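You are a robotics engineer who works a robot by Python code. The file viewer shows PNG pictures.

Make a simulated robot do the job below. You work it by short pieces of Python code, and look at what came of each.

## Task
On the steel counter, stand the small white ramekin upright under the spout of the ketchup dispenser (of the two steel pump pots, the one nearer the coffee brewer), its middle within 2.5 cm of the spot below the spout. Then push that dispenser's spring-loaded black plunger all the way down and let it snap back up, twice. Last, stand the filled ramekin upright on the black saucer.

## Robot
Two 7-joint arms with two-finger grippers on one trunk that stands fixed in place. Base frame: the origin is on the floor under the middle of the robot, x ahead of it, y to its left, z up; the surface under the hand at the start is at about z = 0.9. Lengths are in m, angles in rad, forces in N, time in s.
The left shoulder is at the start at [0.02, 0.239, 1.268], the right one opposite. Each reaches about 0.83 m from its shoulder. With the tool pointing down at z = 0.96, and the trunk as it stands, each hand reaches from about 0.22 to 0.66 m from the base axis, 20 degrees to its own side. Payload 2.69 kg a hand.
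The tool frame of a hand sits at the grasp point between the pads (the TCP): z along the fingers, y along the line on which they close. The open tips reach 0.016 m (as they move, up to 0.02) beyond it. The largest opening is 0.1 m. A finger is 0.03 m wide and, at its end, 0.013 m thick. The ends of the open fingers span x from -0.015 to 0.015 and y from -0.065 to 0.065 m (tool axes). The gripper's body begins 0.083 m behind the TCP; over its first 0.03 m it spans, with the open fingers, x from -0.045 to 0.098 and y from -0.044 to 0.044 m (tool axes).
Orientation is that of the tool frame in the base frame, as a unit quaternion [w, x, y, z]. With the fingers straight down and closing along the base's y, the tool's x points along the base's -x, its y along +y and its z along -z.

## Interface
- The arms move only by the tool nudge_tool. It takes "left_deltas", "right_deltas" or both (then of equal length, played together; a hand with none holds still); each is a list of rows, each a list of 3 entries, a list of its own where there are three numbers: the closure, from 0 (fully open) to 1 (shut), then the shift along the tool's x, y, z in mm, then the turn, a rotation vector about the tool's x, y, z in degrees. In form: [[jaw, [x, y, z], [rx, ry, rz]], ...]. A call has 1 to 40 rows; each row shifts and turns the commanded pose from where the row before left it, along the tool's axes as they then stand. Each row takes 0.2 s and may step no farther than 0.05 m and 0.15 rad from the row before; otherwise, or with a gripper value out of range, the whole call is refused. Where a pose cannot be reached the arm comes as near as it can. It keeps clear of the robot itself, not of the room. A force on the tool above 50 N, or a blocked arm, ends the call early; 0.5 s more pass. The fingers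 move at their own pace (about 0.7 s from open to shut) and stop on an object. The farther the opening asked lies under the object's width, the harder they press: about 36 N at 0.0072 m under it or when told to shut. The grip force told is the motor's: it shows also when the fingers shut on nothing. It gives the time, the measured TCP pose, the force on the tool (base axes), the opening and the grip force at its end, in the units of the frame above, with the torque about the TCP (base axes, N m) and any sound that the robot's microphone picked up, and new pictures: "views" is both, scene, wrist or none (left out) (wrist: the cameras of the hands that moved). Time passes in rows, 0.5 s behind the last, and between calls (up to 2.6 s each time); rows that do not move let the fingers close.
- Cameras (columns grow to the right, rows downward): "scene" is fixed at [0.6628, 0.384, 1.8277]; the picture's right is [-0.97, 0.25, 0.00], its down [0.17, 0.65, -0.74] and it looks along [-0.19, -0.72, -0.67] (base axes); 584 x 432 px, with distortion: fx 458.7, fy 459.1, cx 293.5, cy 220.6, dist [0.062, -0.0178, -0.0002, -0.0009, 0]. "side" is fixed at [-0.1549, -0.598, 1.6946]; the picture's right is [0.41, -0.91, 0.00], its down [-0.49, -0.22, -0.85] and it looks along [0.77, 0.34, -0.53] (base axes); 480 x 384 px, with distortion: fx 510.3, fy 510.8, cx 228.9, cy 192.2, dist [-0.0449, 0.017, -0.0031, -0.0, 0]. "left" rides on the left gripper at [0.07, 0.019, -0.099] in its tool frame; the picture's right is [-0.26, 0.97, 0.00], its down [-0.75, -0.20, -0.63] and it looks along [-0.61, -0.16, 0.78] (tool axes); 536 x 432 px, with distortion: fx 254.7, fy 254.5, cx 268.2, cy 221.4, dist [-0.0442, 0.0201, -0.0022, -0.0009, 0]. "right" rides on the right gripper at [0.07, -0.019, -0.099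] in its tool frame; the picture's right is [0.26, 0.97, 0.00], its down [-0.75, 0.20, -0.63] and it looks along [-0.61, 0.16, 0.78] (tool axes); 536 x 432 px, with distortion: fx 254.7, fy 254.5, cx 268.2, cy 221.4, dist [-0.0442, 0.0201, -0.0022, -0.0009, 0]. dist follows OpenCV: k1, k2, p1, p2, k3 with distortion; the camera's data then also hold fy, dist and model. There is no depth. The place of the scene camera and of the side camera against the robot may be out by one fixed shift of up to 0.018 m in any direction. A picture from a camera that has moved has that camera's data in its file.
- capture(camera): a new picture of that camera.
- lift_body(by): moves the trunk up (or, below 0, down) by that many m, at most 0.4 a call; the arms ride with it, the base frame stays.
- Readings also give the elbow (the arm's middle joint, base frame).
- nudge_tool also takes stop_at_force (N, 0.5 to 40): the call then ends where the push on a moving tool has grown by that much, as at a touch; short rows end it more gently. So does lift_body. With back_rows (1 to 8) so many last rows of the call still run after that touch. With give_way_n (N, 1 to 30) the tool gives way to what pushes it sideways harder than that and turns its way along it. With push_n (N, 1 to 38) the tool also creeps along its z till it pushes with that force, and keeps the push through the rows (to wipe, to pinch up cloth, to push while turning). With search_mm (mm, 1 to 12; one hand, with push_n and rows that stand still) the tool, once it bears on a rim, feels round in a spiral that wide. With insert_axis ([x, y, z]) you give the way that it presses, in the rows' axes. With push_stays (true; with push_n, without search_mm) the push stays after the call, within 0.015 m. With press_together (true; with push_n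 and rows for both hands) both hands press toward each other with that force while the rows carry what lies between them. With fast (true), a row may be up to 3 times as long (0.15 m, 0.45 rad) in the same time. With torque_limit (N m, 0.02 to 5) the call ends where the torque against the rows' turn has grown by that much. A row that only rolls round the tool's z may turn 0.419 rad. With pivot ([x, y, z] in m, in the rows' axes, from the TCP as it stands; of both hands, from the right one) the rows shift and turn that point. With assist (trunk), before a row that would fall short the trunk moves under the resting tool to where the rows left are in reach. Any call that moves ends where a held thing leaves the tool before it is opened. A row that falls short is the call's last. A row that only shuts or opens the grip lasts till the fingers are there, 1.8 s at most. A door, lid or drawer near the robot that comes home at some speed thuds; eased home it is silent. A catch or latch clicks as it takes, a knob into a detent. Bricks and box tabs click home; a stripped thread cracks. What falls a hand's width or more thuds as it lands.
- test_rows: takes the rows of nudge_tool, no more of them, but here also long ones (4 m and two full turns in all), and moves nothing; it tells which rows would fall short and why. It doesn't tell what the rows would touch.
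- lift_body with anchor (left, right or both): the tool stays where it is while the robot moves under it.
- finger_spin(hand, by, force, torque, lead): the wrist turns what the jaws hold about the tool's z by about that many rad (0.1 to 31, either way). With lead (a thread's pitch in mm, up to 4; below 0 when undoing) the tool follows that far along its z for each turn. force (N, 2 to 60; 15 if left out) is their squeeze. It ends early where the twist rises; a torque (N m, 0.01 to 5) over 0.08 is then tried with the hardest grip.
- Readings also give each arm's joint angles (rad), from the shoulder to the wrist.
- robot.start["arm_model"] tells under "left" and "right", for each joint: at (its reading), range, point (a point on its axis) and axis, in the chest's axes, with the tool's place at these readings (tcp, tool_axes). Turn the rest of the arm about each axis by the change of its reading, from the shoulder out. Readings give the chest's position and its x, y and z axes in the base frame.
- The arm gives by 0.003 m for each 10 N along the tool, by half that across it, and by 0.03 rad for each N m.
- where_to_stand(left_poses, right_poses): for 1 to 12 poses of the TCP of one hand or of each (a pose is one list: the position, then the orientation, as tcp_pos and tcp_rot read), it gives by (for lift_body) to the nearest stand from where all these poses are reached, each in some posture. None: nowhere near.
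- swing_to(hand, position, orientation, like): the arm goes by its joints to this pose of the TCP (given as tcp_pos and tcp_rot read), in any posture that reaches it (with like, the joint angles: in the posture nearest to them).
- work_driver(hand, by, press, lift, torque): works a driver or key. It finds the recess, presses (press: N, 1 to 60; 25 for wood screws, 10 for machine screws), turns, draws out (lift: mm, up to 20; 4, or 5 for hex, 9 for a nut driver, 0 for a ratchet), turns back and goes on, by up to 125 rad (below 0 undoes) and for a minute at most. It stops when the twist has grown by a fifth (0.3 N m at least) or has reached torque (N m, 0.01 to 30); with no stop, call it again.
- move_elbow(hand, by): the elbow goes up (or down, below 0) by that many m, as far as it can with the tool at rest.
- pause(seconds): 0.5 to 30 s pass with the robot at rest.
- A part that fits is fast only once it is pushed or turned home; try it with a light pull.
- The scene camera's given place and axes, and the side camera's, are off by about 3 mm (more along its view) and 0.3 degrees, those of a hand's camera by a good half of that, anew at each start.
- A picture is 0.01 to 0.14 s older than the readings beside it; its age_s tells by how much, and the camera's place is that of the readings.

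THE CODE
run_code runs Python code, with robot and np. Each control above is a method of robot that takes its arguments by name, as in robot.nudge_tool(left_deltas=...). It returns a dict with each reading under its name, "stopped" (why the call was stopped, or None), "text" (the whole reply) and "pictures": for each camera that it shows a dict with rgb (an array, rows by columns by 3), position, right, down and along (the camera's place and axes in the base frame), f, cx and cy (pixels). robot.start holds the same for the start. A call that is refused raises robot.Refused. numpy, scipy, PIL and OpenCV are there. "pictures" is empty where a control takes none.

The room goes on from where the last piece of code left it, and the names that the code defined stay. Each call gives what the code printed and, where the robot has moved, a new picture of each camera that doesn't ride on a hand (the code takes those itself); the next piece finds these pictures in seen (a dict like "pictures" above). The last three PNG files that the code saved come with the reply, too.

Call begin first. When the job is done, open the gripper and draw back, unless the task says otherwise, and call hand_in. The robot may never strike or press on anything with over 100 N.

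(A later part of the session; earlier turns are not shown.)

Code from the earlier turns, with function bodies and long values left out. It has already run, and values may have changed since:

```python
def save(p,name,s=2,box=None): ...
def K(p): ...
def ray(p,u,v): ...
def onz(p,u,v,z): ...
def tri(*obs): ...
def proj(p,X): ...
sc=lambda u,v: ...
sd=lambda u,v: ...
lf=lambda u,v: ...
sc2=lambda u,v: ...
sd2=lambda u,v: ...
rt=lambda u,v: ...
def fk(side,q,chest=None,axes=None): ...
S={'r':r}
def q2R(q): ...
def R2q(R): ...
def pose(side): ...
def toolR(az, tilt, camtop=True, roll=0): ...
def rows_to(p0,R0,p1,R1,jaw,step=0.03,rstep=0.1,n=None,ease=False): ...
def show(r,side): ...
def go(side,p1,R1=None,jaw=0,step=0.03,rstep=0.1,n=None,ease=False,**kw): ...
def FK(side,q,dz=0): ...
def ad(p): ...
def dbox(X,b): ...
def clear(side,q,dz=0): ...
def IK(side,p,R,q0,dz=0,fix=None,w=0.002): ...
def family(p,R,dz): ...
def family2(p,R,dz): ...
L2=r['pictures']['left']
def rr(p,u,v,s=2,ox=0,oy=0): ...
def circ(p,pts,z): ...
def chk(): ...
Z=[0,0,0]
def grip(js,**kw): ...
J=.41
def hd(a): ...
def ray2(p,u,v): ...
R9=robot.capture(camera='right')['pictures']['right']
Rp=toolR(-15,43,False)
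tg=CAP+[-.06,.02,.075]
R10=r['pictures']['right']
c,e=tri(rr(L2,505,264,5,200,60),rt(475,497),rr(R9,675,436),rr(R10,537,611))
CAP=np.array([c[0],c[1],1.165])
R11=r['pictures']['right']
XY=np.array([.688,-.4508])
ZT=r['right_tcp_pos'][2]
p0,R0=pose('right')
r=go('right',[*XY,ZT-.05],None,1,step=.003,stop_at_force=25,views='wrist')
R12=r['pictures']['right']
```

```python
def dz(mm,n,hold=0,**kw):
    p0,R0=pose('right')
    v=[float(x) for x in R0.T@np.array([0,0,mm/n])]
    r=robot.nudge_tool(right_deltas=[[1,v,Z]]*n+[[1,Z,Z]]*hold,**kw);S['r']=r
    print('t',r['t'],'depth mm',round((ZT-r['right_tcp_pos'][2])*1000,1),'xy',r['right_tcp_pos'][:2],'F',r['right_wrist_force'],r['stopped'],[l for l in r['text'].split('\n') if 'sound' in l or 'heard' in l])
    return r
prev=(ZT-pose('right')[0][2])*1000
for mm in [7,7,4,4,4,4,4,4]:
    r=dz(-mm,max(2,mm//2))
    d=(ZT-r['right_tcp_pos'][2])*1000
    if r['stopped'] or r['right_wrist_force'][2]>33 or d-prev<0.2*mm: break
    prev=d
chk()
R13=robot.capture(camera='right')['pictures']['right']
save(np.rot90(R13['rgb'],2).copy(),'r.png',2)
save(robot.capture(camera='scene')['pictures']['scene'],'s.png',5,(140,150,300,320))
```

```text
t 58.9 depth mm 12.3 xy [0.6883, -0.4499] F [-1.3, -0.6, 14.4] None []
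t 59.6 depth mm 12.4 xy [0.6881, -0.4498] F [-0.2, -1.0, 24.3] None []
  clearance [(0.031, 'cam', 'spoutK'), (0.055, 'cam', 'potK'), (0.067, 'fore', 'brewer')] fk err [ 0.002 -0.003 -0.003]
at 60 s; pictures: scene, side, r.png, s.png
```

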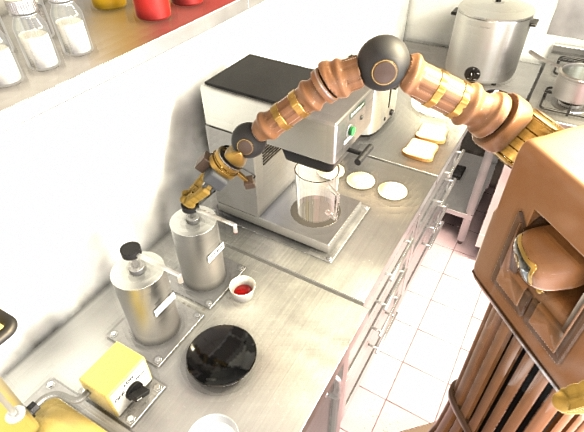

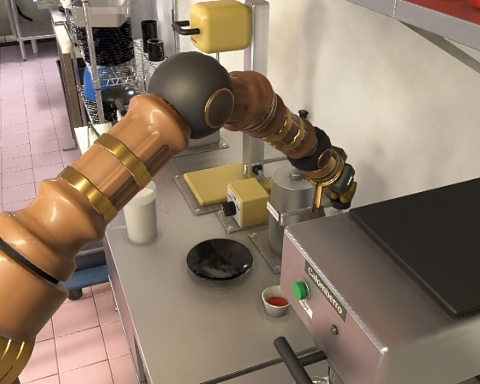

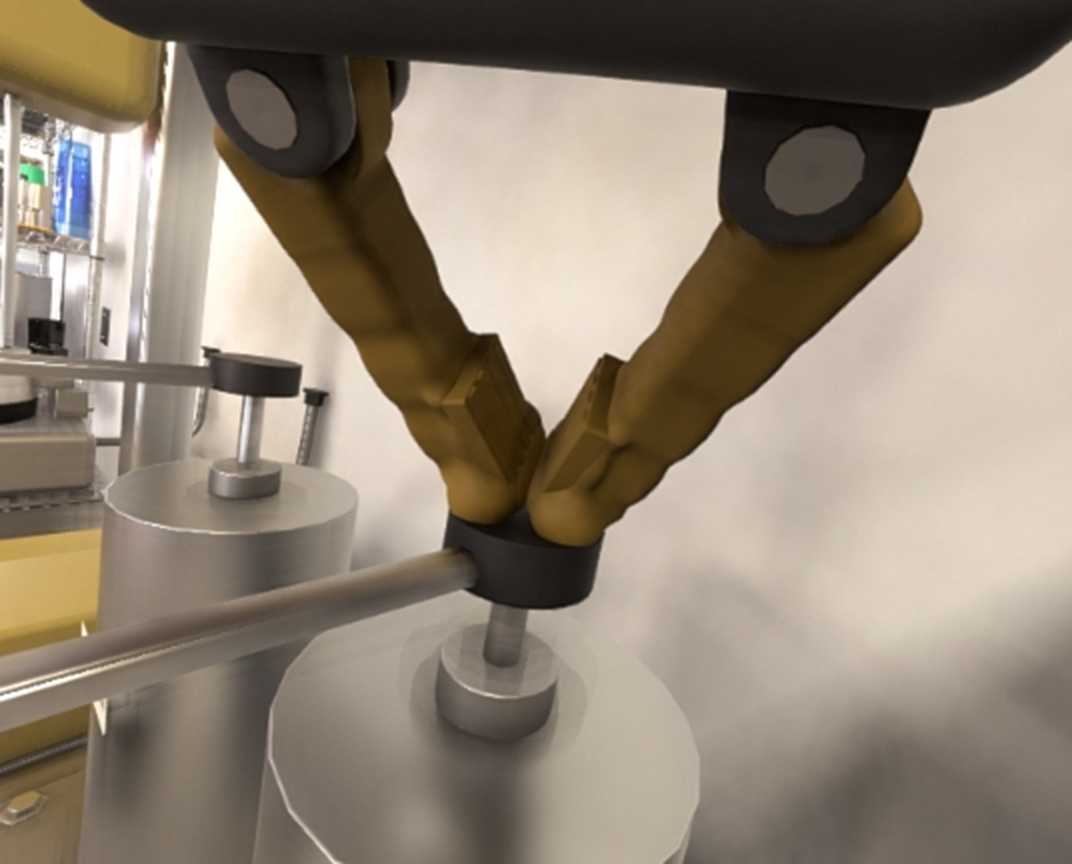

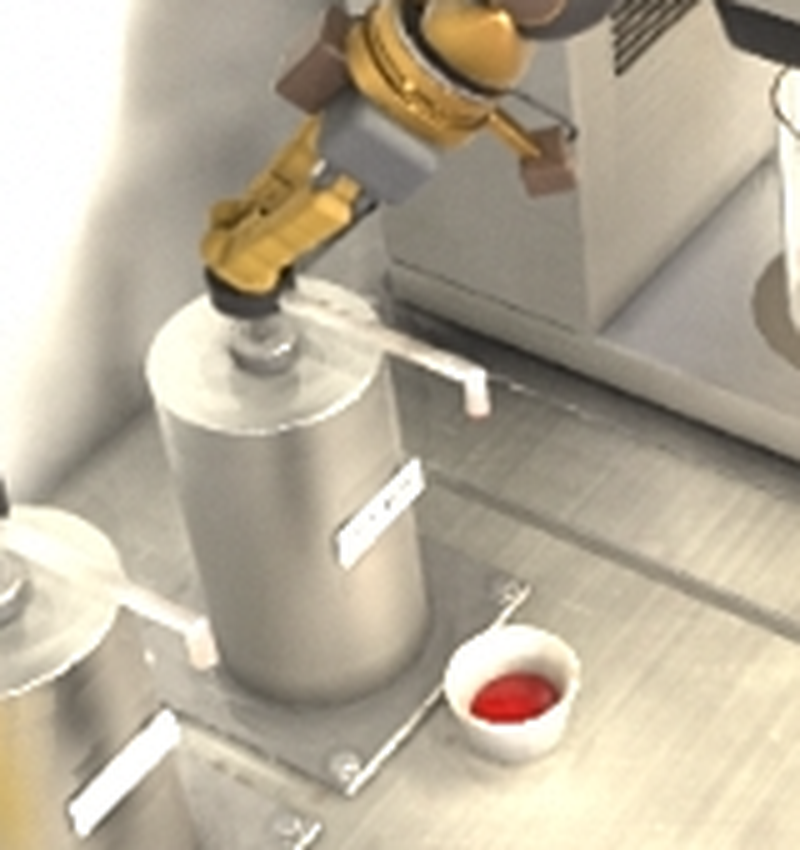

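```python
r=dz(-4,2)
p0,R0=pose('right')
up=lambda mm:[float(x) for x in R0.T@np.array([0,0,mm])]
if (ZT-r['right_tcp_pos'][2])*1000<14:
    r=robot.nudge_tool(right_deltas=[[1,up(45),Z],[1,up(10),Z]]+[[1,Z,Z]]*4,views='wrist');S['r']=r;print(r['text'])
    R14=r['pictures']['right'];save(np.rot90(R14['rgb'],2).copy(),'r.png',2)
    save(robot.capture(camera='scene')['pictures']['scene'],'s.png',5,(140,150,300,320))
```

```text
t 60.2 depth mm 12.5 xy [0.688, -0.4498] F [-1.7, -1.1, 30.8] None []
t: 61.6
left_tcp_pos: [0.3622, 0.3017, 1.3919]
left_tcp_rot: [0.046, 0.087, 0.995, -0.005]
left_wrist_force: [-0.6, 0.0, 0.6]
left_mean force: [-0.12, 0.18, 0.07]
left_torque: [-0.02, 0.01, 0.01]
left_opening: 0.1
left_grip_force: 0.0
left_joint angles: [2.843, 0.977, 0.876, 1.929, -0.909, -1.688, 0.602]
left_elbow: [0.0939, 0.4946, 1.5234]
right_tcp_pos: [0.6887, -0.4538, 1.2048]
right_tcp_rot: [0.359, 0.121, 0.924, -0.046]
right_wrist_force: [0.0, 0.0, 0.1]
right_mean force: [-0.04, 0.14, 0.25]
right_torque: [-0.01, 0.01, -0.03]
right_opening: 0.0001
right_grip_force: 33.3
right_joint angles: [2.241, 0.288, -0.173, 1.223, 0.115, -0.229, -0.19]
right_elbow: [0.278, -0.3377, 1.5057]
right joints allow a turn about the tool's z of: [3.84, -3.665]
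trunk travel left (down, up): [-0.564, 0.126]
chest position: [0.0242, -0.0001, 1.3364]
chest axes: [[0.9998, 0.0, -0.0175], [0.0, 1.0, 0.0], [0.0175, 0.0, 0.9998]]
at 62 s; pictures: scene, side, r.png, s.png
```

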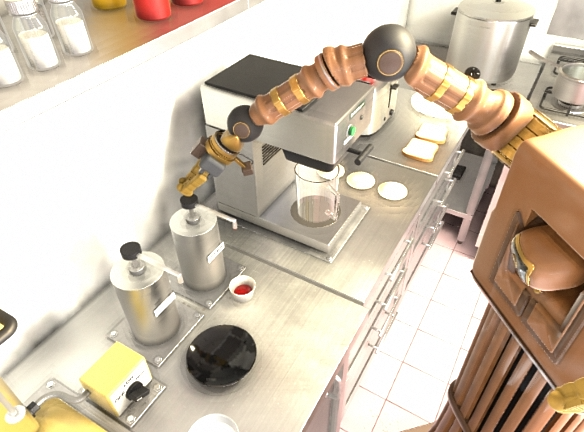

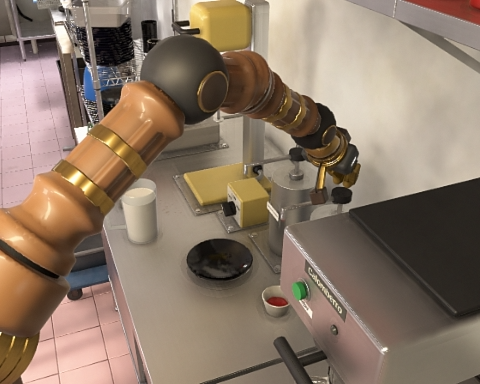

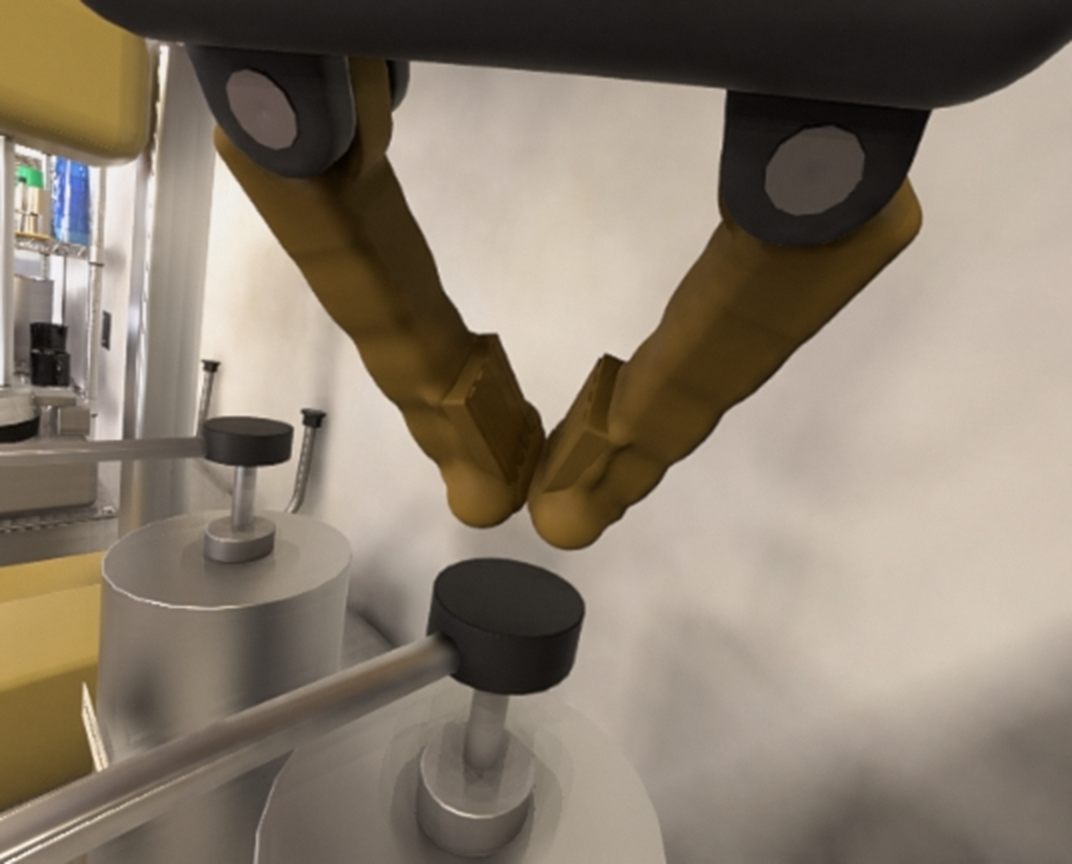

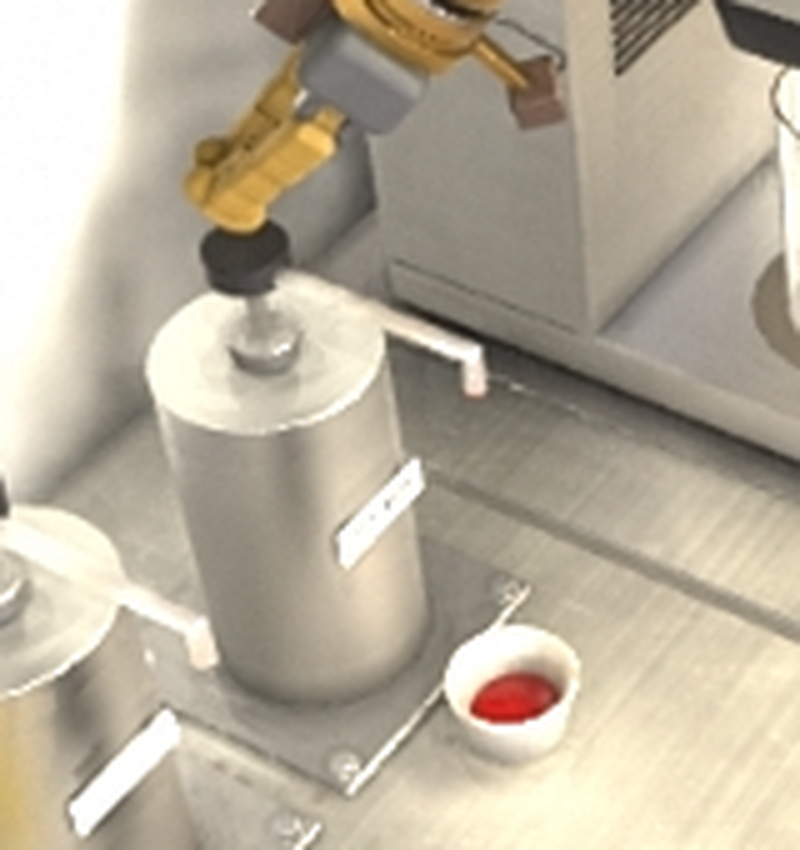

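```python
r=go('right',[.688,-.4515,ZT+.006],None,1,step=.006)
d0=(r['right_tcp_pos'][2]-ZT)*1000
r=dz(-(d0+29),10,hold=2)
d=(ZT-r['right_tcp_pos'][2])*1000
R15=robot.capture(camera='right')['pictures']['right'];save(np.rot90(R15['rgb'],2).copy(),'r0.png',1.5)
if d>11.8 and r['right_wrist_force'][2]>19:
    p0,R0=pose('right')
    r=robot.nudge_tool(right_deltas=[[1,up(45),Z],[1,up(7),Z]]+[[1,Z,Z]]*4,views='wrist');S['r']=r;show(r,'right')
    R16=r['pictures']['right'];save(np.rot90(R16['rgb'],2).copy(),'r.png',1.5)
    r=robot.pause(seconds=2);S['r']=r
save(robot.capture(camera='scene')['pictures']['scene'],'s.png',5,(140,150,300,320))
```

```text
t 62.7 stopped None right pos [0.6883, -0.4494, 1.1891] rot [0.359, 0.121, 0.924, -0.046] F [0.2, 1.3, 0.4] open 0.0001 grip 33.8 q [2.215, 0.291, -0.161, 1.234, 0.117, -0.195, -0.192] elbow [0.2821, -0.3347, 1.4982] chest [0.0241, -0.0001, 1.3365]
t 65.1 depth mm 12.3 xy [0.6886, -0.4496] F [-2.2, -1.9, 25.6] None []
t 66.5 stopped None right pos [0.6893, -0.4508, 1.2043] rot [0.36, 0.12, 0.924, -0.046] F [-0.5, -0.6, -0.2] open 0.0001 grip 33.1 q [2.239, 0.283, -0.173, 1.222, 0.113, -0.23, -0.182] elbow [0.2808, -0.3324, 1.5089] chest [0.0238, 0.0004, 1.3375]
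at 69 s; pictures: scene, side, r0.png, r.png, s.png
```

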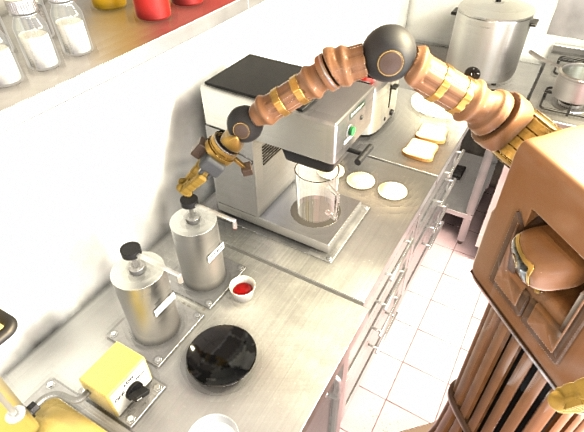

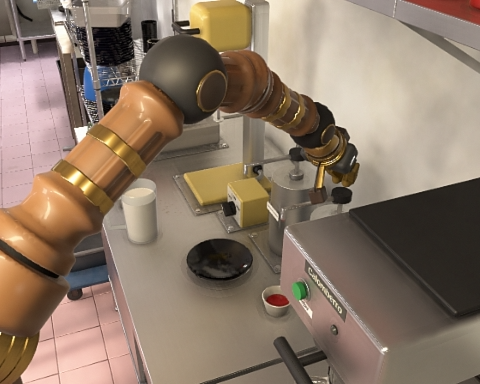

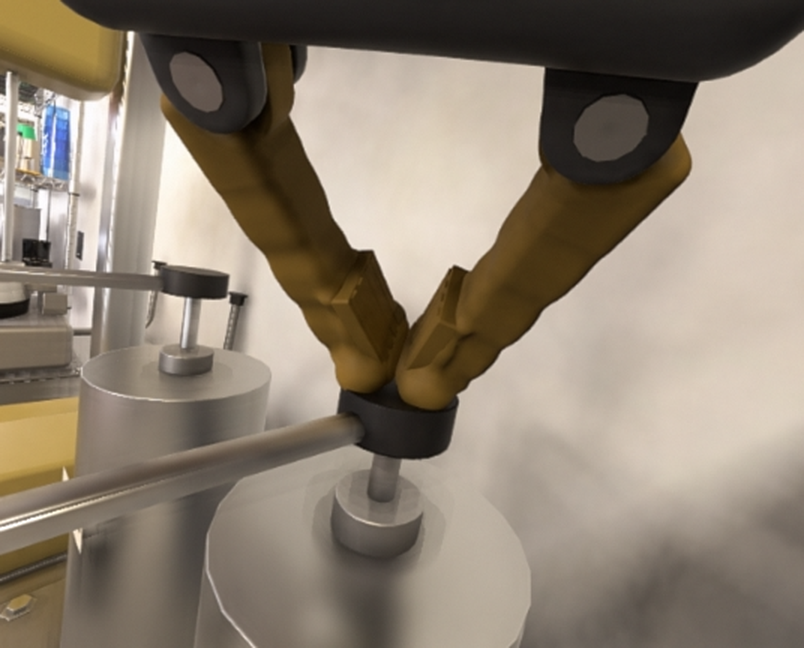

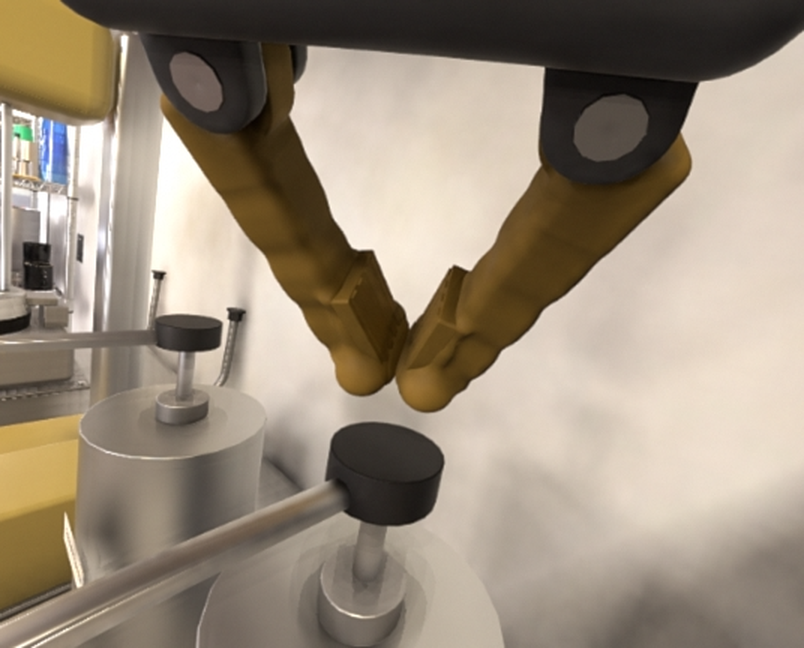

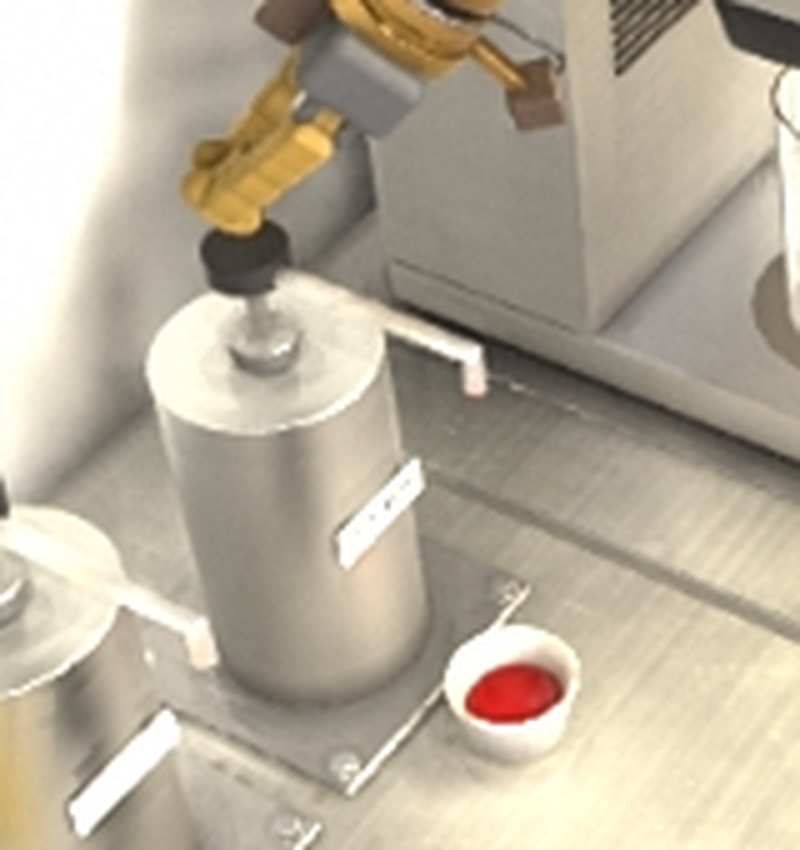

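```python
r=go('right',[.635,-.43,1.245],Rp,1,step=.015);chk()
Rg=toolR(-22,28,False)
r=go('right',[.511,-.3175,1.244],Rg,1,n=12,ease=True);chk()
r=grip([0,0,0,0])
r=robot.lift_body(by=-0.22);S['r']=r;show(r,'right');chk()
R17=robot.capture(camera='right')['pictures']['right'];save(np.rot90(R17['rgb'],2).copy(),'r.png',2)
```

```text
t 70.8 stopped None right pos [0.6351, -0.4284, 1.2469] rot [0.363, 0.119, 0.923, -0.045] F [1.4, 0.7, -0.3] open 0.0001 grip 33.5 q [2.482, 0.237, -0.222, 1.543, 0.103, -0.14, -0.175] elbow [0.2341, -0.3223, 1.5624] chest [0.0238, 0.0004, 1.3376]
  clearance [(0.097, 'fore', 'brewer'), (0.106, 'cam', 'spoutK'), (0.155, 'cam', 'potK')] fk err [-0.    -0.001  0.001]
t 73.7 stopped None right pos [0.5109, -0.3161, 1.242] rot [0.243, 0.187, 0.951, -0.047] F [0.0, 0.0, -0.4] open 0.0001 grip 33.2 q [2.726, -0.119, -0.222, 1.986, 0.244, -0.272, 0.063] elbow [0.1782, -0.2076, 1.6193] chest [0.0238, 0.0006, 1.3375]
  clearance [(0.126, 'wrist', 'brewer'), (0.175, 'wrist', 'spoutK'), (0.178, 'cam', 'handle')] fk err [-0.    -0.002  0.001]
t 75.2 stopped None right pos [0.5107, -0.3165, 1.2417] rot [0.241, 0.188, 0.951, -0.048] F [0.0, -0.1, 0.2] open 0.0997 grip 0.2 q [2.724, -0.12, -0.223, 1.983, 0.246, -0.279, 0.065] elbow [0.1781, -0.2025, 1.6194] chest [0.0238, 0.0004, 1.3375]
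t 78.4 stopped None right pos [0.5101, -0.3166, 1.0232] rot [0.241, 0.188, 0.951, -0.048] F [0.1, 0.4, -0.1] open 0.0997 grip 0.0 q [2.714, -0.131, -0.23, 1.969, 0.279, -0.288, 0.037] elbow [0.1781, -0.205, 1.3961] chest [0.0189, 0.0001, 1.1175]
  clearance [(0.095, 'wrist', 'spoutK'), (0.115, 'fore', 'brewer'), (0.118, 'fore', 'handle')] fk err [ 0.    -0.001 -0.   ]
at 78 s; pictures: scene, side, r.png
```

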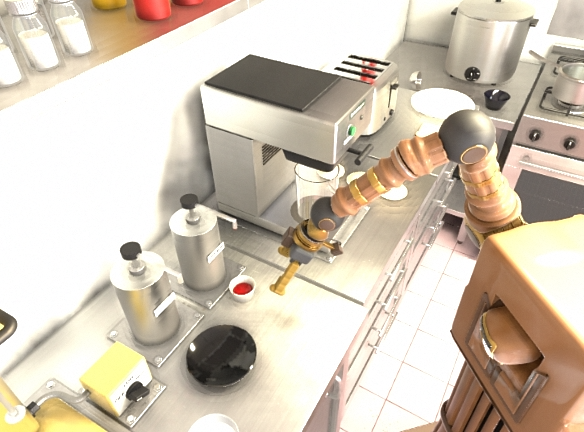

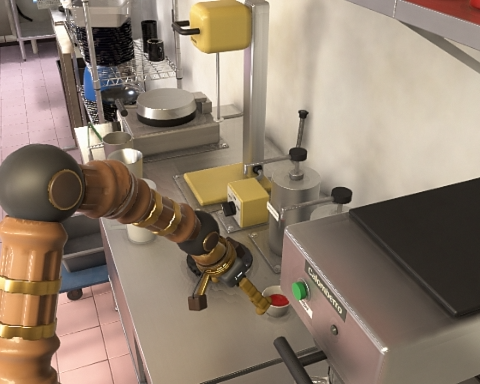

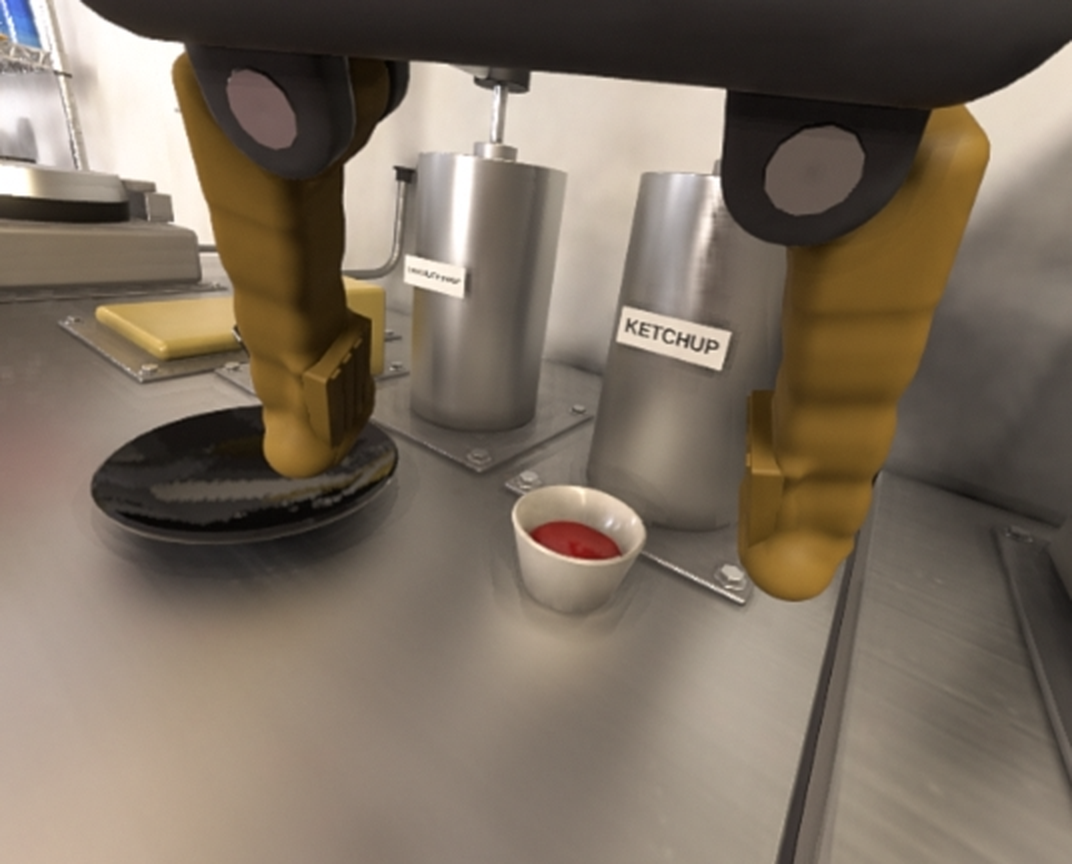

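```python
Gp=np.array([.6038,-.3648,.929])
r=go('right',Gp-hd(-22)*.04+[0,0,.033],Rg,.05,step=.015);chk()
r=go('right',Gp,Rg,.05,step=.006,stop_at_force=4,views='wrist');chk()
save(np.rot90(r['pictures']['right']['rgb'],2).copy(),'r0.png',1.5)
if r['stopped'] is None:
    r=grip([.15,.28,.33,.37,.41,.41,.41],views='wrist');print(r.get('right_mean force'))
    save(np.rot90(r['pictures']['right']['rgb'],2).copy(),'r.png',2)
```

```text
t 80.1 stopped None right pos [0.5673, -0.3496, 0.9611] rot [0.238, 0.187, 0.952, -0.048] F [-0.5, 1.0, 0.1] open 0.0945 grip 0.0 q [2.45, -0.026, -0.253, 1.737, 0.262, -0.244, 0.017] elbow [0.2454, -0.237, 1.3493] chest [0.0189, 0.0003, 1.1176]
  clearance [(0.052, 'wrist', 'spoutK'), (0.086, 'cam', 'counter'), (0.099, 'wrist', 'potK')] fk err [ 0.    -0.001 -0.   ]
t 82.6 stopped None right pos [0.6047, -0.3644, 0.929] rot [0.237, 0.182, 0.953, -0.047] F [0.2, -0.9, -0.5] open 0.0945 grip 0.0 q [2.299, 0.019, -0.257, 1.553, 0.253, -0.271, 0.012] elbow [0.2787, -0.2534, 1.309] chest [0.019, 0.0001, 1.1176]
  clearance [(0.03, 'fore', 'spoutK'), (0.054, 'cam', 'counter'), (0.062, 'wrist', 'potK')] fk err [-0.001 -0.001  0.   ]
t 84.6 stopped None right pos [0.6032, -0.366, 0.9273] rot [0.24, 0.182, 0.953, -0.043] F [0.2, -0.1, 0.1] open 0.0655 grip 21.9 q [2.3, 0.031, -0.251, 1.553, 0.251, -0.267, 0.003] elbow [0.2809, -0.2585, 1.3103] chest [0.019, 0.0001, 1.1176]
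[-0.02, 0.17, 0.33]
at 85 s; pictures: scene, side, r0.png, r.png
```

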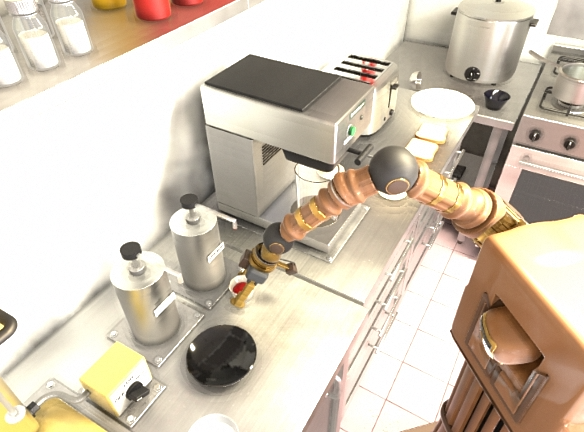

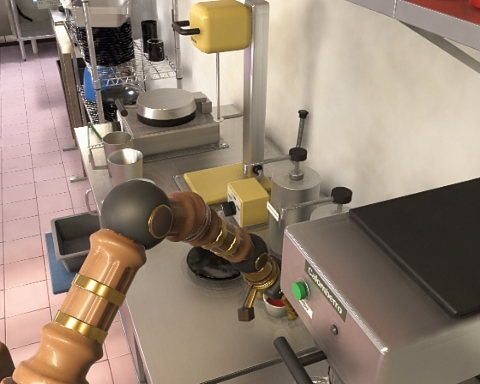

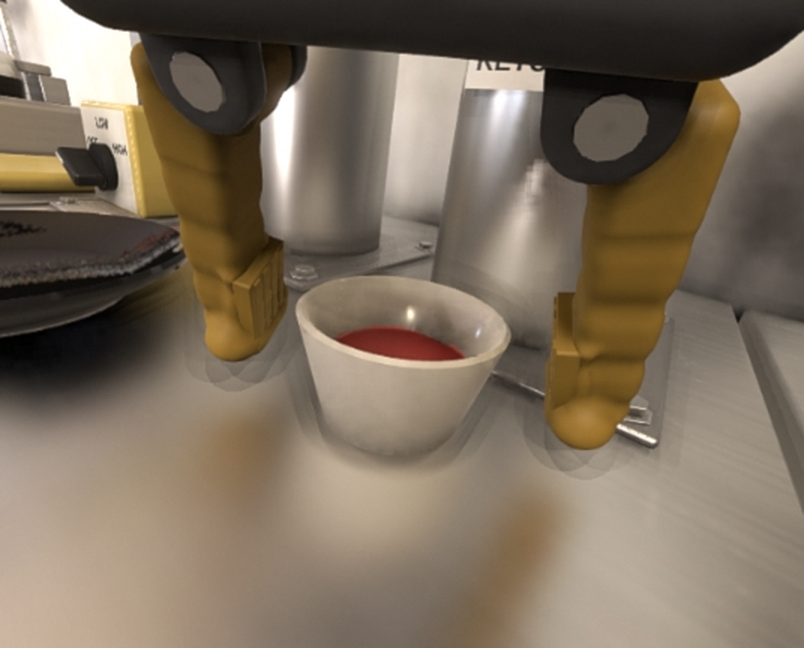

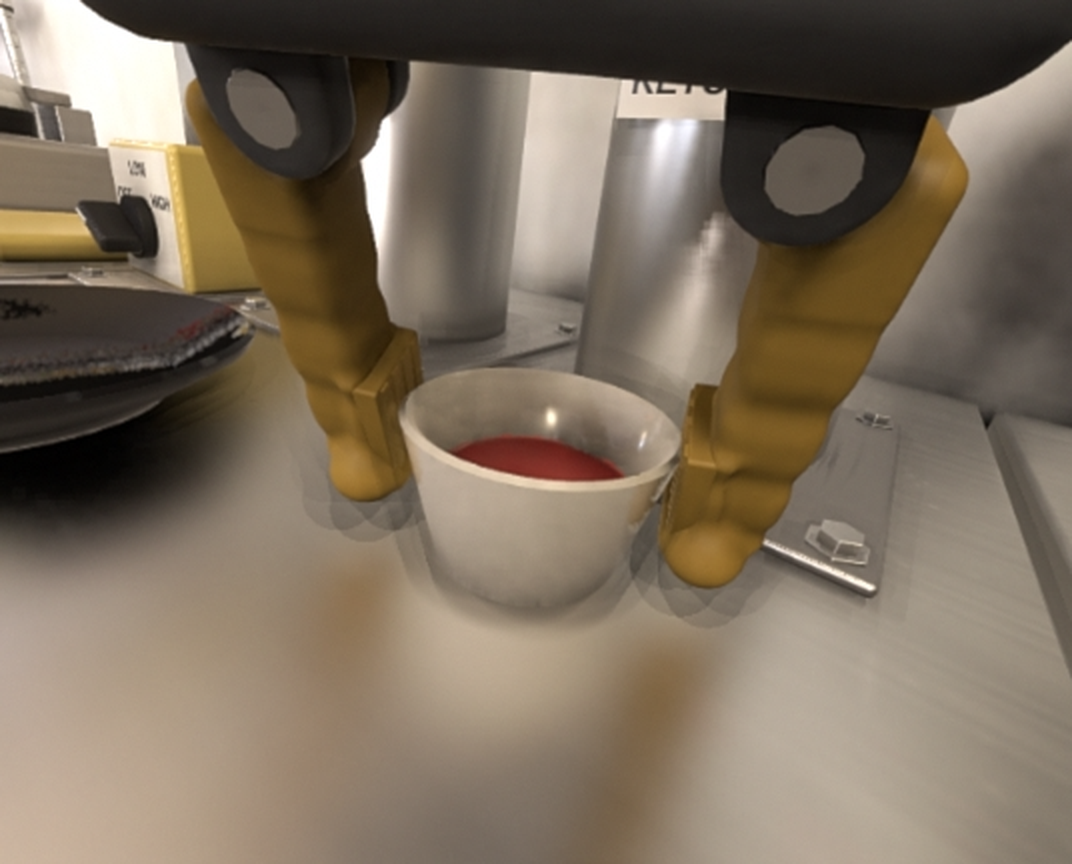

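```python
for z in [.918,.921,.924]:
    print(z,circ(R9,[rr(R9,*a) for a in [(310,630),(396,700),(168,760),(245,824),(210,675),(355,780)]],z),circ(R17,[rr(R17,*a) for a in [(92,487),(398,462),(220,541),(240,406),(140,436),(340,515),(130,527)]],z))
p0,R0=pose('right')
r=go('right',p0+[0,0,.014],None,J,step=.004)
r=go('right',p0-hd(-22)*.035+[0,.015,.028],None,J,n=7,ease=True,views='wrist');chk()
save(np.rot90(r['pictures']['right']['rgb'],2).copy(),'r0.png',1.5)
if r['stopped'] is None and r['right_opening']>.06:
    Rs=toolR(-3,28,False)
    SAU=np.array([.6785,-.1955,0])
    r=go('right',[.575,-.27,.968],toolR(-12,28,False),J,n=9,ease=True);chk()
    p0,R0=pose('right');tg=SAU+hd(-3)*.004+[0,0,.966]
    print(robot.test_rows(right_deltas=rows_to(p0,R0,tg,Rs,J)+rows_to(tg,Rs,tg-[0,0,.04],Rs,J))['text'])
    r=go('right',tg,Rs,J,n=14,ease=True,views='wrist');chk();R18=r['pictures']['right']
    save(np.rot90(R18['rgb'],2).copy(),'r.png',2)
    save(robot.capture(camera='scene')['pictures']['scene'],'s.png',6,(160,270,310,410))
```

```text
0.918 (array([ 0.683 , -0.1942,  0.0782]), np.float64(0.0006)) (array([ 0.6907, -0.1919,  0.0806]), np.float64(0.0014))
0.921 (array([ 0.6808, -0.195 ,  0.0776]), np.float64(0.0006)) (array([ 0.6853, -0.1938,  0.0791]), np.float64(0.0014))
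0.924 (array([ 0.6786, -0.1958,  0.077 ]), np.float64(0.0006)) (array([ 0.6798, -0.1957,  0.0775]), np.float64(0.0013))
t 85.8 stopped None right pos [0.6036, -0.3653, 0.9425] rot [0.24, 0.182, 0.953, -0.043] F [0.1, 0.4, -0.4] open 0.0655 grip 22.2 q [2.33, 0.023, -0.258, 1.559, 0.248, -0.295, 0.007] elbow [0.2714, -0.2547, 1.32] chest [0.019, 0.0001, 1.1176]
t 87.6 stopped None right pos [0.5722, -0.3379, 0.9545] rot [0.235, 0.181, 0.954, -0.043] F [0.5, -0.7, -0.6] open 0.0655 grip 21.8 q [2.435, -0.04, -0.236, 1.724, 0.262, -0.25, 0.03] elbow [0.2519, -0.2332, 1.3449] chest [0.0191, 0.0, 1.1176]
  clearance [(0.056, 'wrist', 'spoutK'), (0.082, 'cam', 'counter'), (0.103, 'wrist', 'potK')] fk err [-0.001 -0.001  0.001]
t 89.9 stopped None right pos [0.5753, -0.2697, 0.9681] rot [0.243, 0.105, 0.964, -0.028] F [0.6, 0.3, -0.3] open 0.0655 grip 21.9 q [2.487, -0.112, -0.129, 1.756, 0.243, -0.246, 0.005] elbow [0.2366, -0.2069, 1.3561] chest [0.019, 0.0001, 1.1176]
  clearance [(0.088, 'wrist', 'spoutK'), (0.094, 'cam', 'counter'), (0.146, 'fore', 'handle')] fk err [-0.001 -0.     0.001]
every row is in reach
t 94.1 stopped None right pos [0.6834, -0.1959, 0.9682] rot [0.241, 0.025, 0.97, -0.007] F [-0.4, -0.5, -1.0] open 0.0655 grip 21.7 q [2.204, -0.175, -0.112, 1.169, 0.208, -0.543, 0.023] elbow [0.2917, -0.187, 1.2819] chest [0.0191, 0.0001, 1.1176]
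  clearance [(0.066, 'wrist', 'spoutM'), (0.093, 'cam', 'counter'), (0.108, 'fore', 'spoutK')] fk err [-0.002 -0.    -0.   ]
at 94 s; pictures: scene, side, r0.png, r.png, s.png
```

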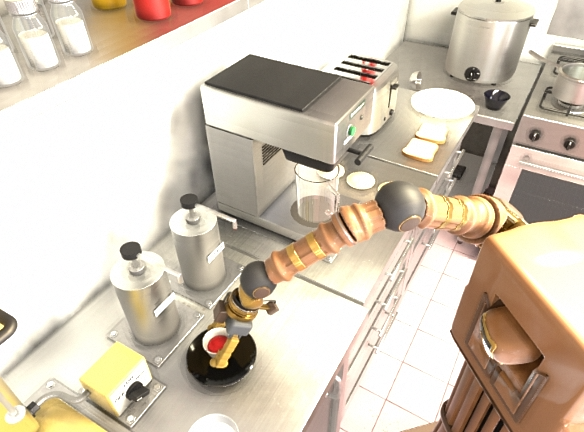

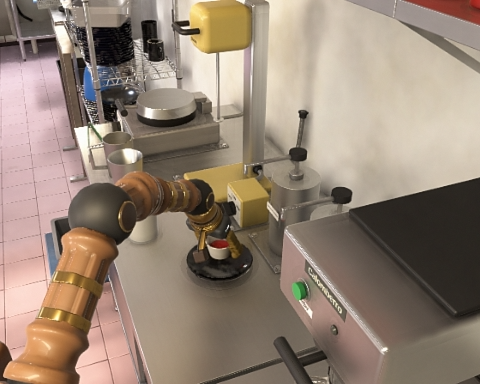

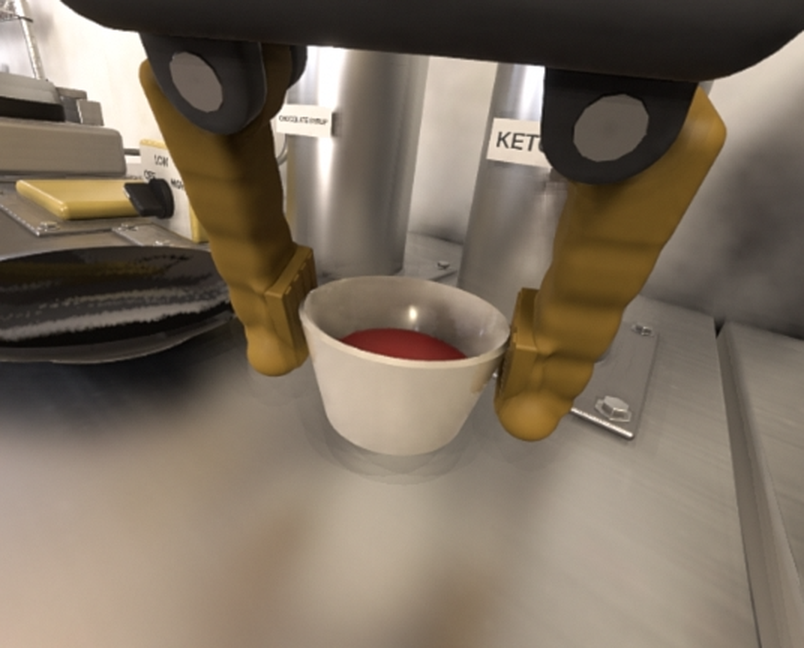

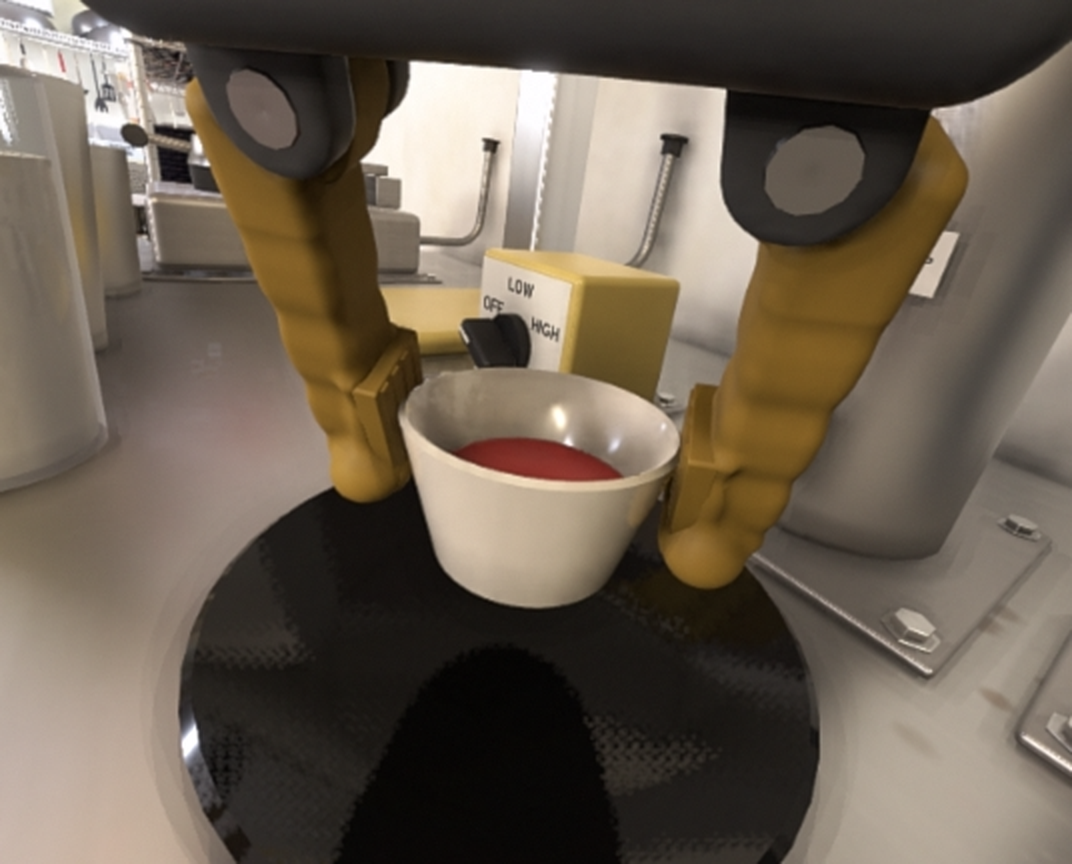

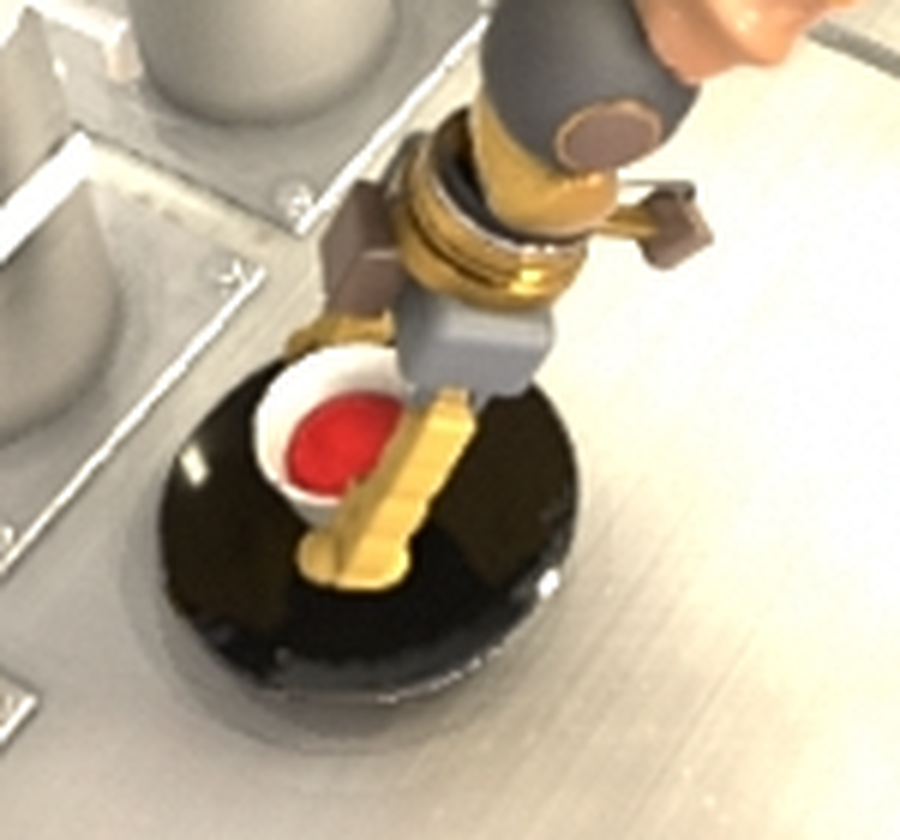

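```python
for z in [.921,.924]: print(z,circ(R18,[rr(R18,*a) for a in [(179,710),(230,565),(325,490),(820,750),(790,630),(225,855),(790,850)]],z))
r=go('right',[.6825,-.1957,.950],None,J,step=.005,stop_at_force=2.5)
if r['stopped'] is None:
    r=go('right',[.6825,-.1957,.927],None,J,step=.0013,stop_at_force=2.5)
r=robot.pause(seconds=.8);S['r']=r;print(r['right_mean force'],r['right_tcp_pos'],r['right_torque'])
R19=robot.capture(camera='right')['pictures']['right'];save(np.rot90(R19['rgb'],2).copy(),'r.png',2)
```

```text
0.921 (array([ 0.6813, -0.1942,  0.0776]), np.float64(0.0004))
0.924 (array([ 0.678 , -0.1946,  0.0753]), np.float64(0.0003))
t 95.4 stopped None right pos [0.6813, -0.1964, 0.9504] rot [0.241, 0.025, 0.97, -0.007] F [0.2, -0.5, -0.8] open 0.0655 grip 21.6 q [2.178, -0.175, -0.108, 1.182, 0.208, -0.504, 0.023] elbow [0.2954, -0.1858, 1.2747] chest [0.0191, 0.0001, 1.1176]
t 98.4 stopped stopped in row 13 (right hand): the force on the tool changed by as much as was asked; the commanded pose now lies on the row's line, as far along as the tool got right pos [0.682, -0.1958, 0.9372] rot [0.241, 0.026, 0.97, -0.008] F [0.4, -0.2, 0.8] open 0.0655 grip 21.7 q [2.154, -0.173, -0.106, 1.176, 0.208, -0.483, 0.023] elbow [0.3023, -0.1883, 1.2695] chest [0.019, 0.0002, 1.1176]
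[0.3, -0.11, 0.86] [0.682, -0.1957, 0.9372] [0.02, 0.01, 0.02]
at 99 s; pictures: scene, side, r.png
```

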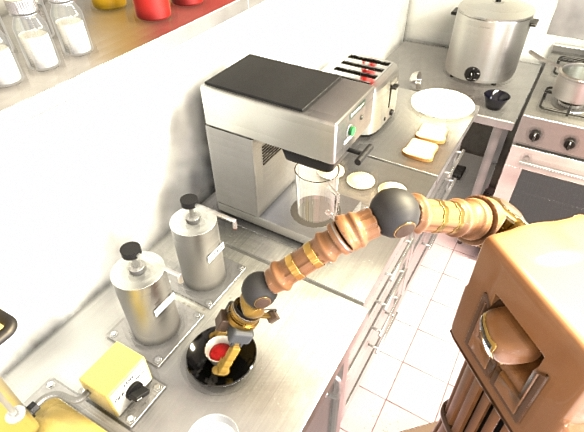

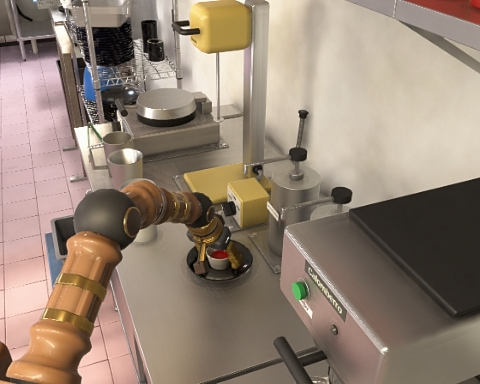

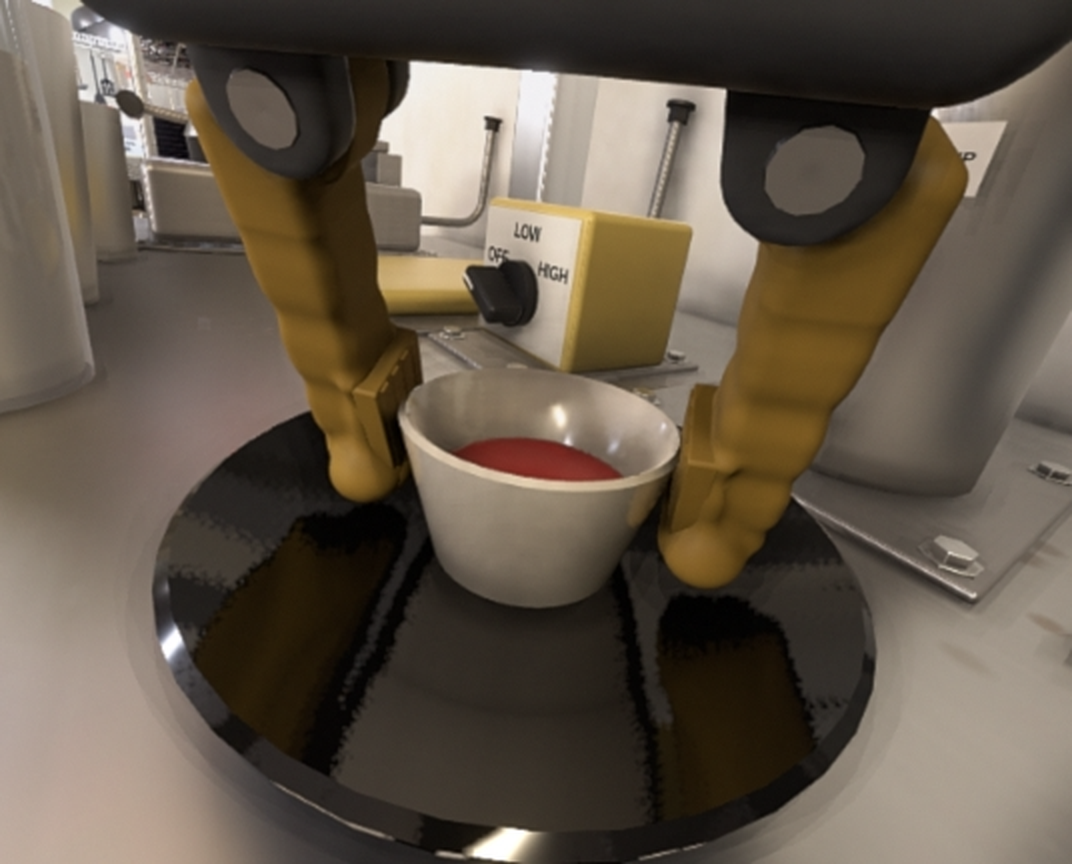

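```python
r=grip([.36,.30,.25,.24,.24,.24]);print(r.get('right_mean force'))
p0,R0=pose('right')
r=go('right',p0+[-.002,0,.010],None,.24,step=.004)
r=go('right',p0+[-.015,0,.045],None,.1,step=.007)
r=go('right',p0+[-.11,0,.11],None,0,n=10,ease=True,views='wrist');chk()
R20=r['pictures']['right'];save(np.rot90(R20['rgb'],2).copy(),'r.png',2)
```

```text
t 101.2 stopped None right pos [0.6825, -0.1958, 0.9375] rot [0.24, 0.024, 0.97, -0.003] F [0.4, -0.2, 0.6] open 0.0755 grip 0.0 q [2.152, -0.168, -0.103, 1.173, 0.208, -0.489, 0.019] elbow [0.3044, -0.1885, 1.2671] chest [0.019, 0.0001, 1.1176]
[-0.04, 0.08, 0.13]
t 102.2 stopped None right pos [0.6799, -0.1955, 0.9468] rot [0.24, 0.024, 0.97, -0.003] F [-0.1, 0.0, 0.9] open 0.0755 grip 0.1 q [2.175, -0.168, -0.101, 1.183, 0.208, -0.501, 0.019] elbow [0.2956, -0.1881, 1.2747] chest [0.019, 0.0002, 1.1176]
t 104.1 stopped None right pos [0.6684, -0.1937, 0.9832] rot [0.242, 0.023, 0.97, -0.005] F [-0.1, 0.9, -1.1] open 0.0904 grip 0.0 q [2.278, -0.173, -0.093, 1.255, 0.206, -0.527, 0.016] elbow [0.2824, -0.1813, 1.2996] chest [0.019, 0.0001, 1.1176]
t 106.5 stopped None right pos [0.5722, -0.1971, 1.047] rot [0.242, 0.024, 0.97, -0.006] F [-0.4, -0.1, -0.3] open 0.1 grip 0.1 q [2.653, -0.173, -0.023, 1.707, 0.213, -0.449, -0.016] elbow [0.1947, -0.1826, 1.384] chest [0.019, 0.0002, 1.1176]
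  clearance [(0.127, 'wrist', 'spoutK'), (0.152, 'wrist', 'spoutM'), (0.172, 'cam', 'counter')] fk err [-0.001 -0.001 -0.001]
at 107 s; pictures: scene, side, r.png
```

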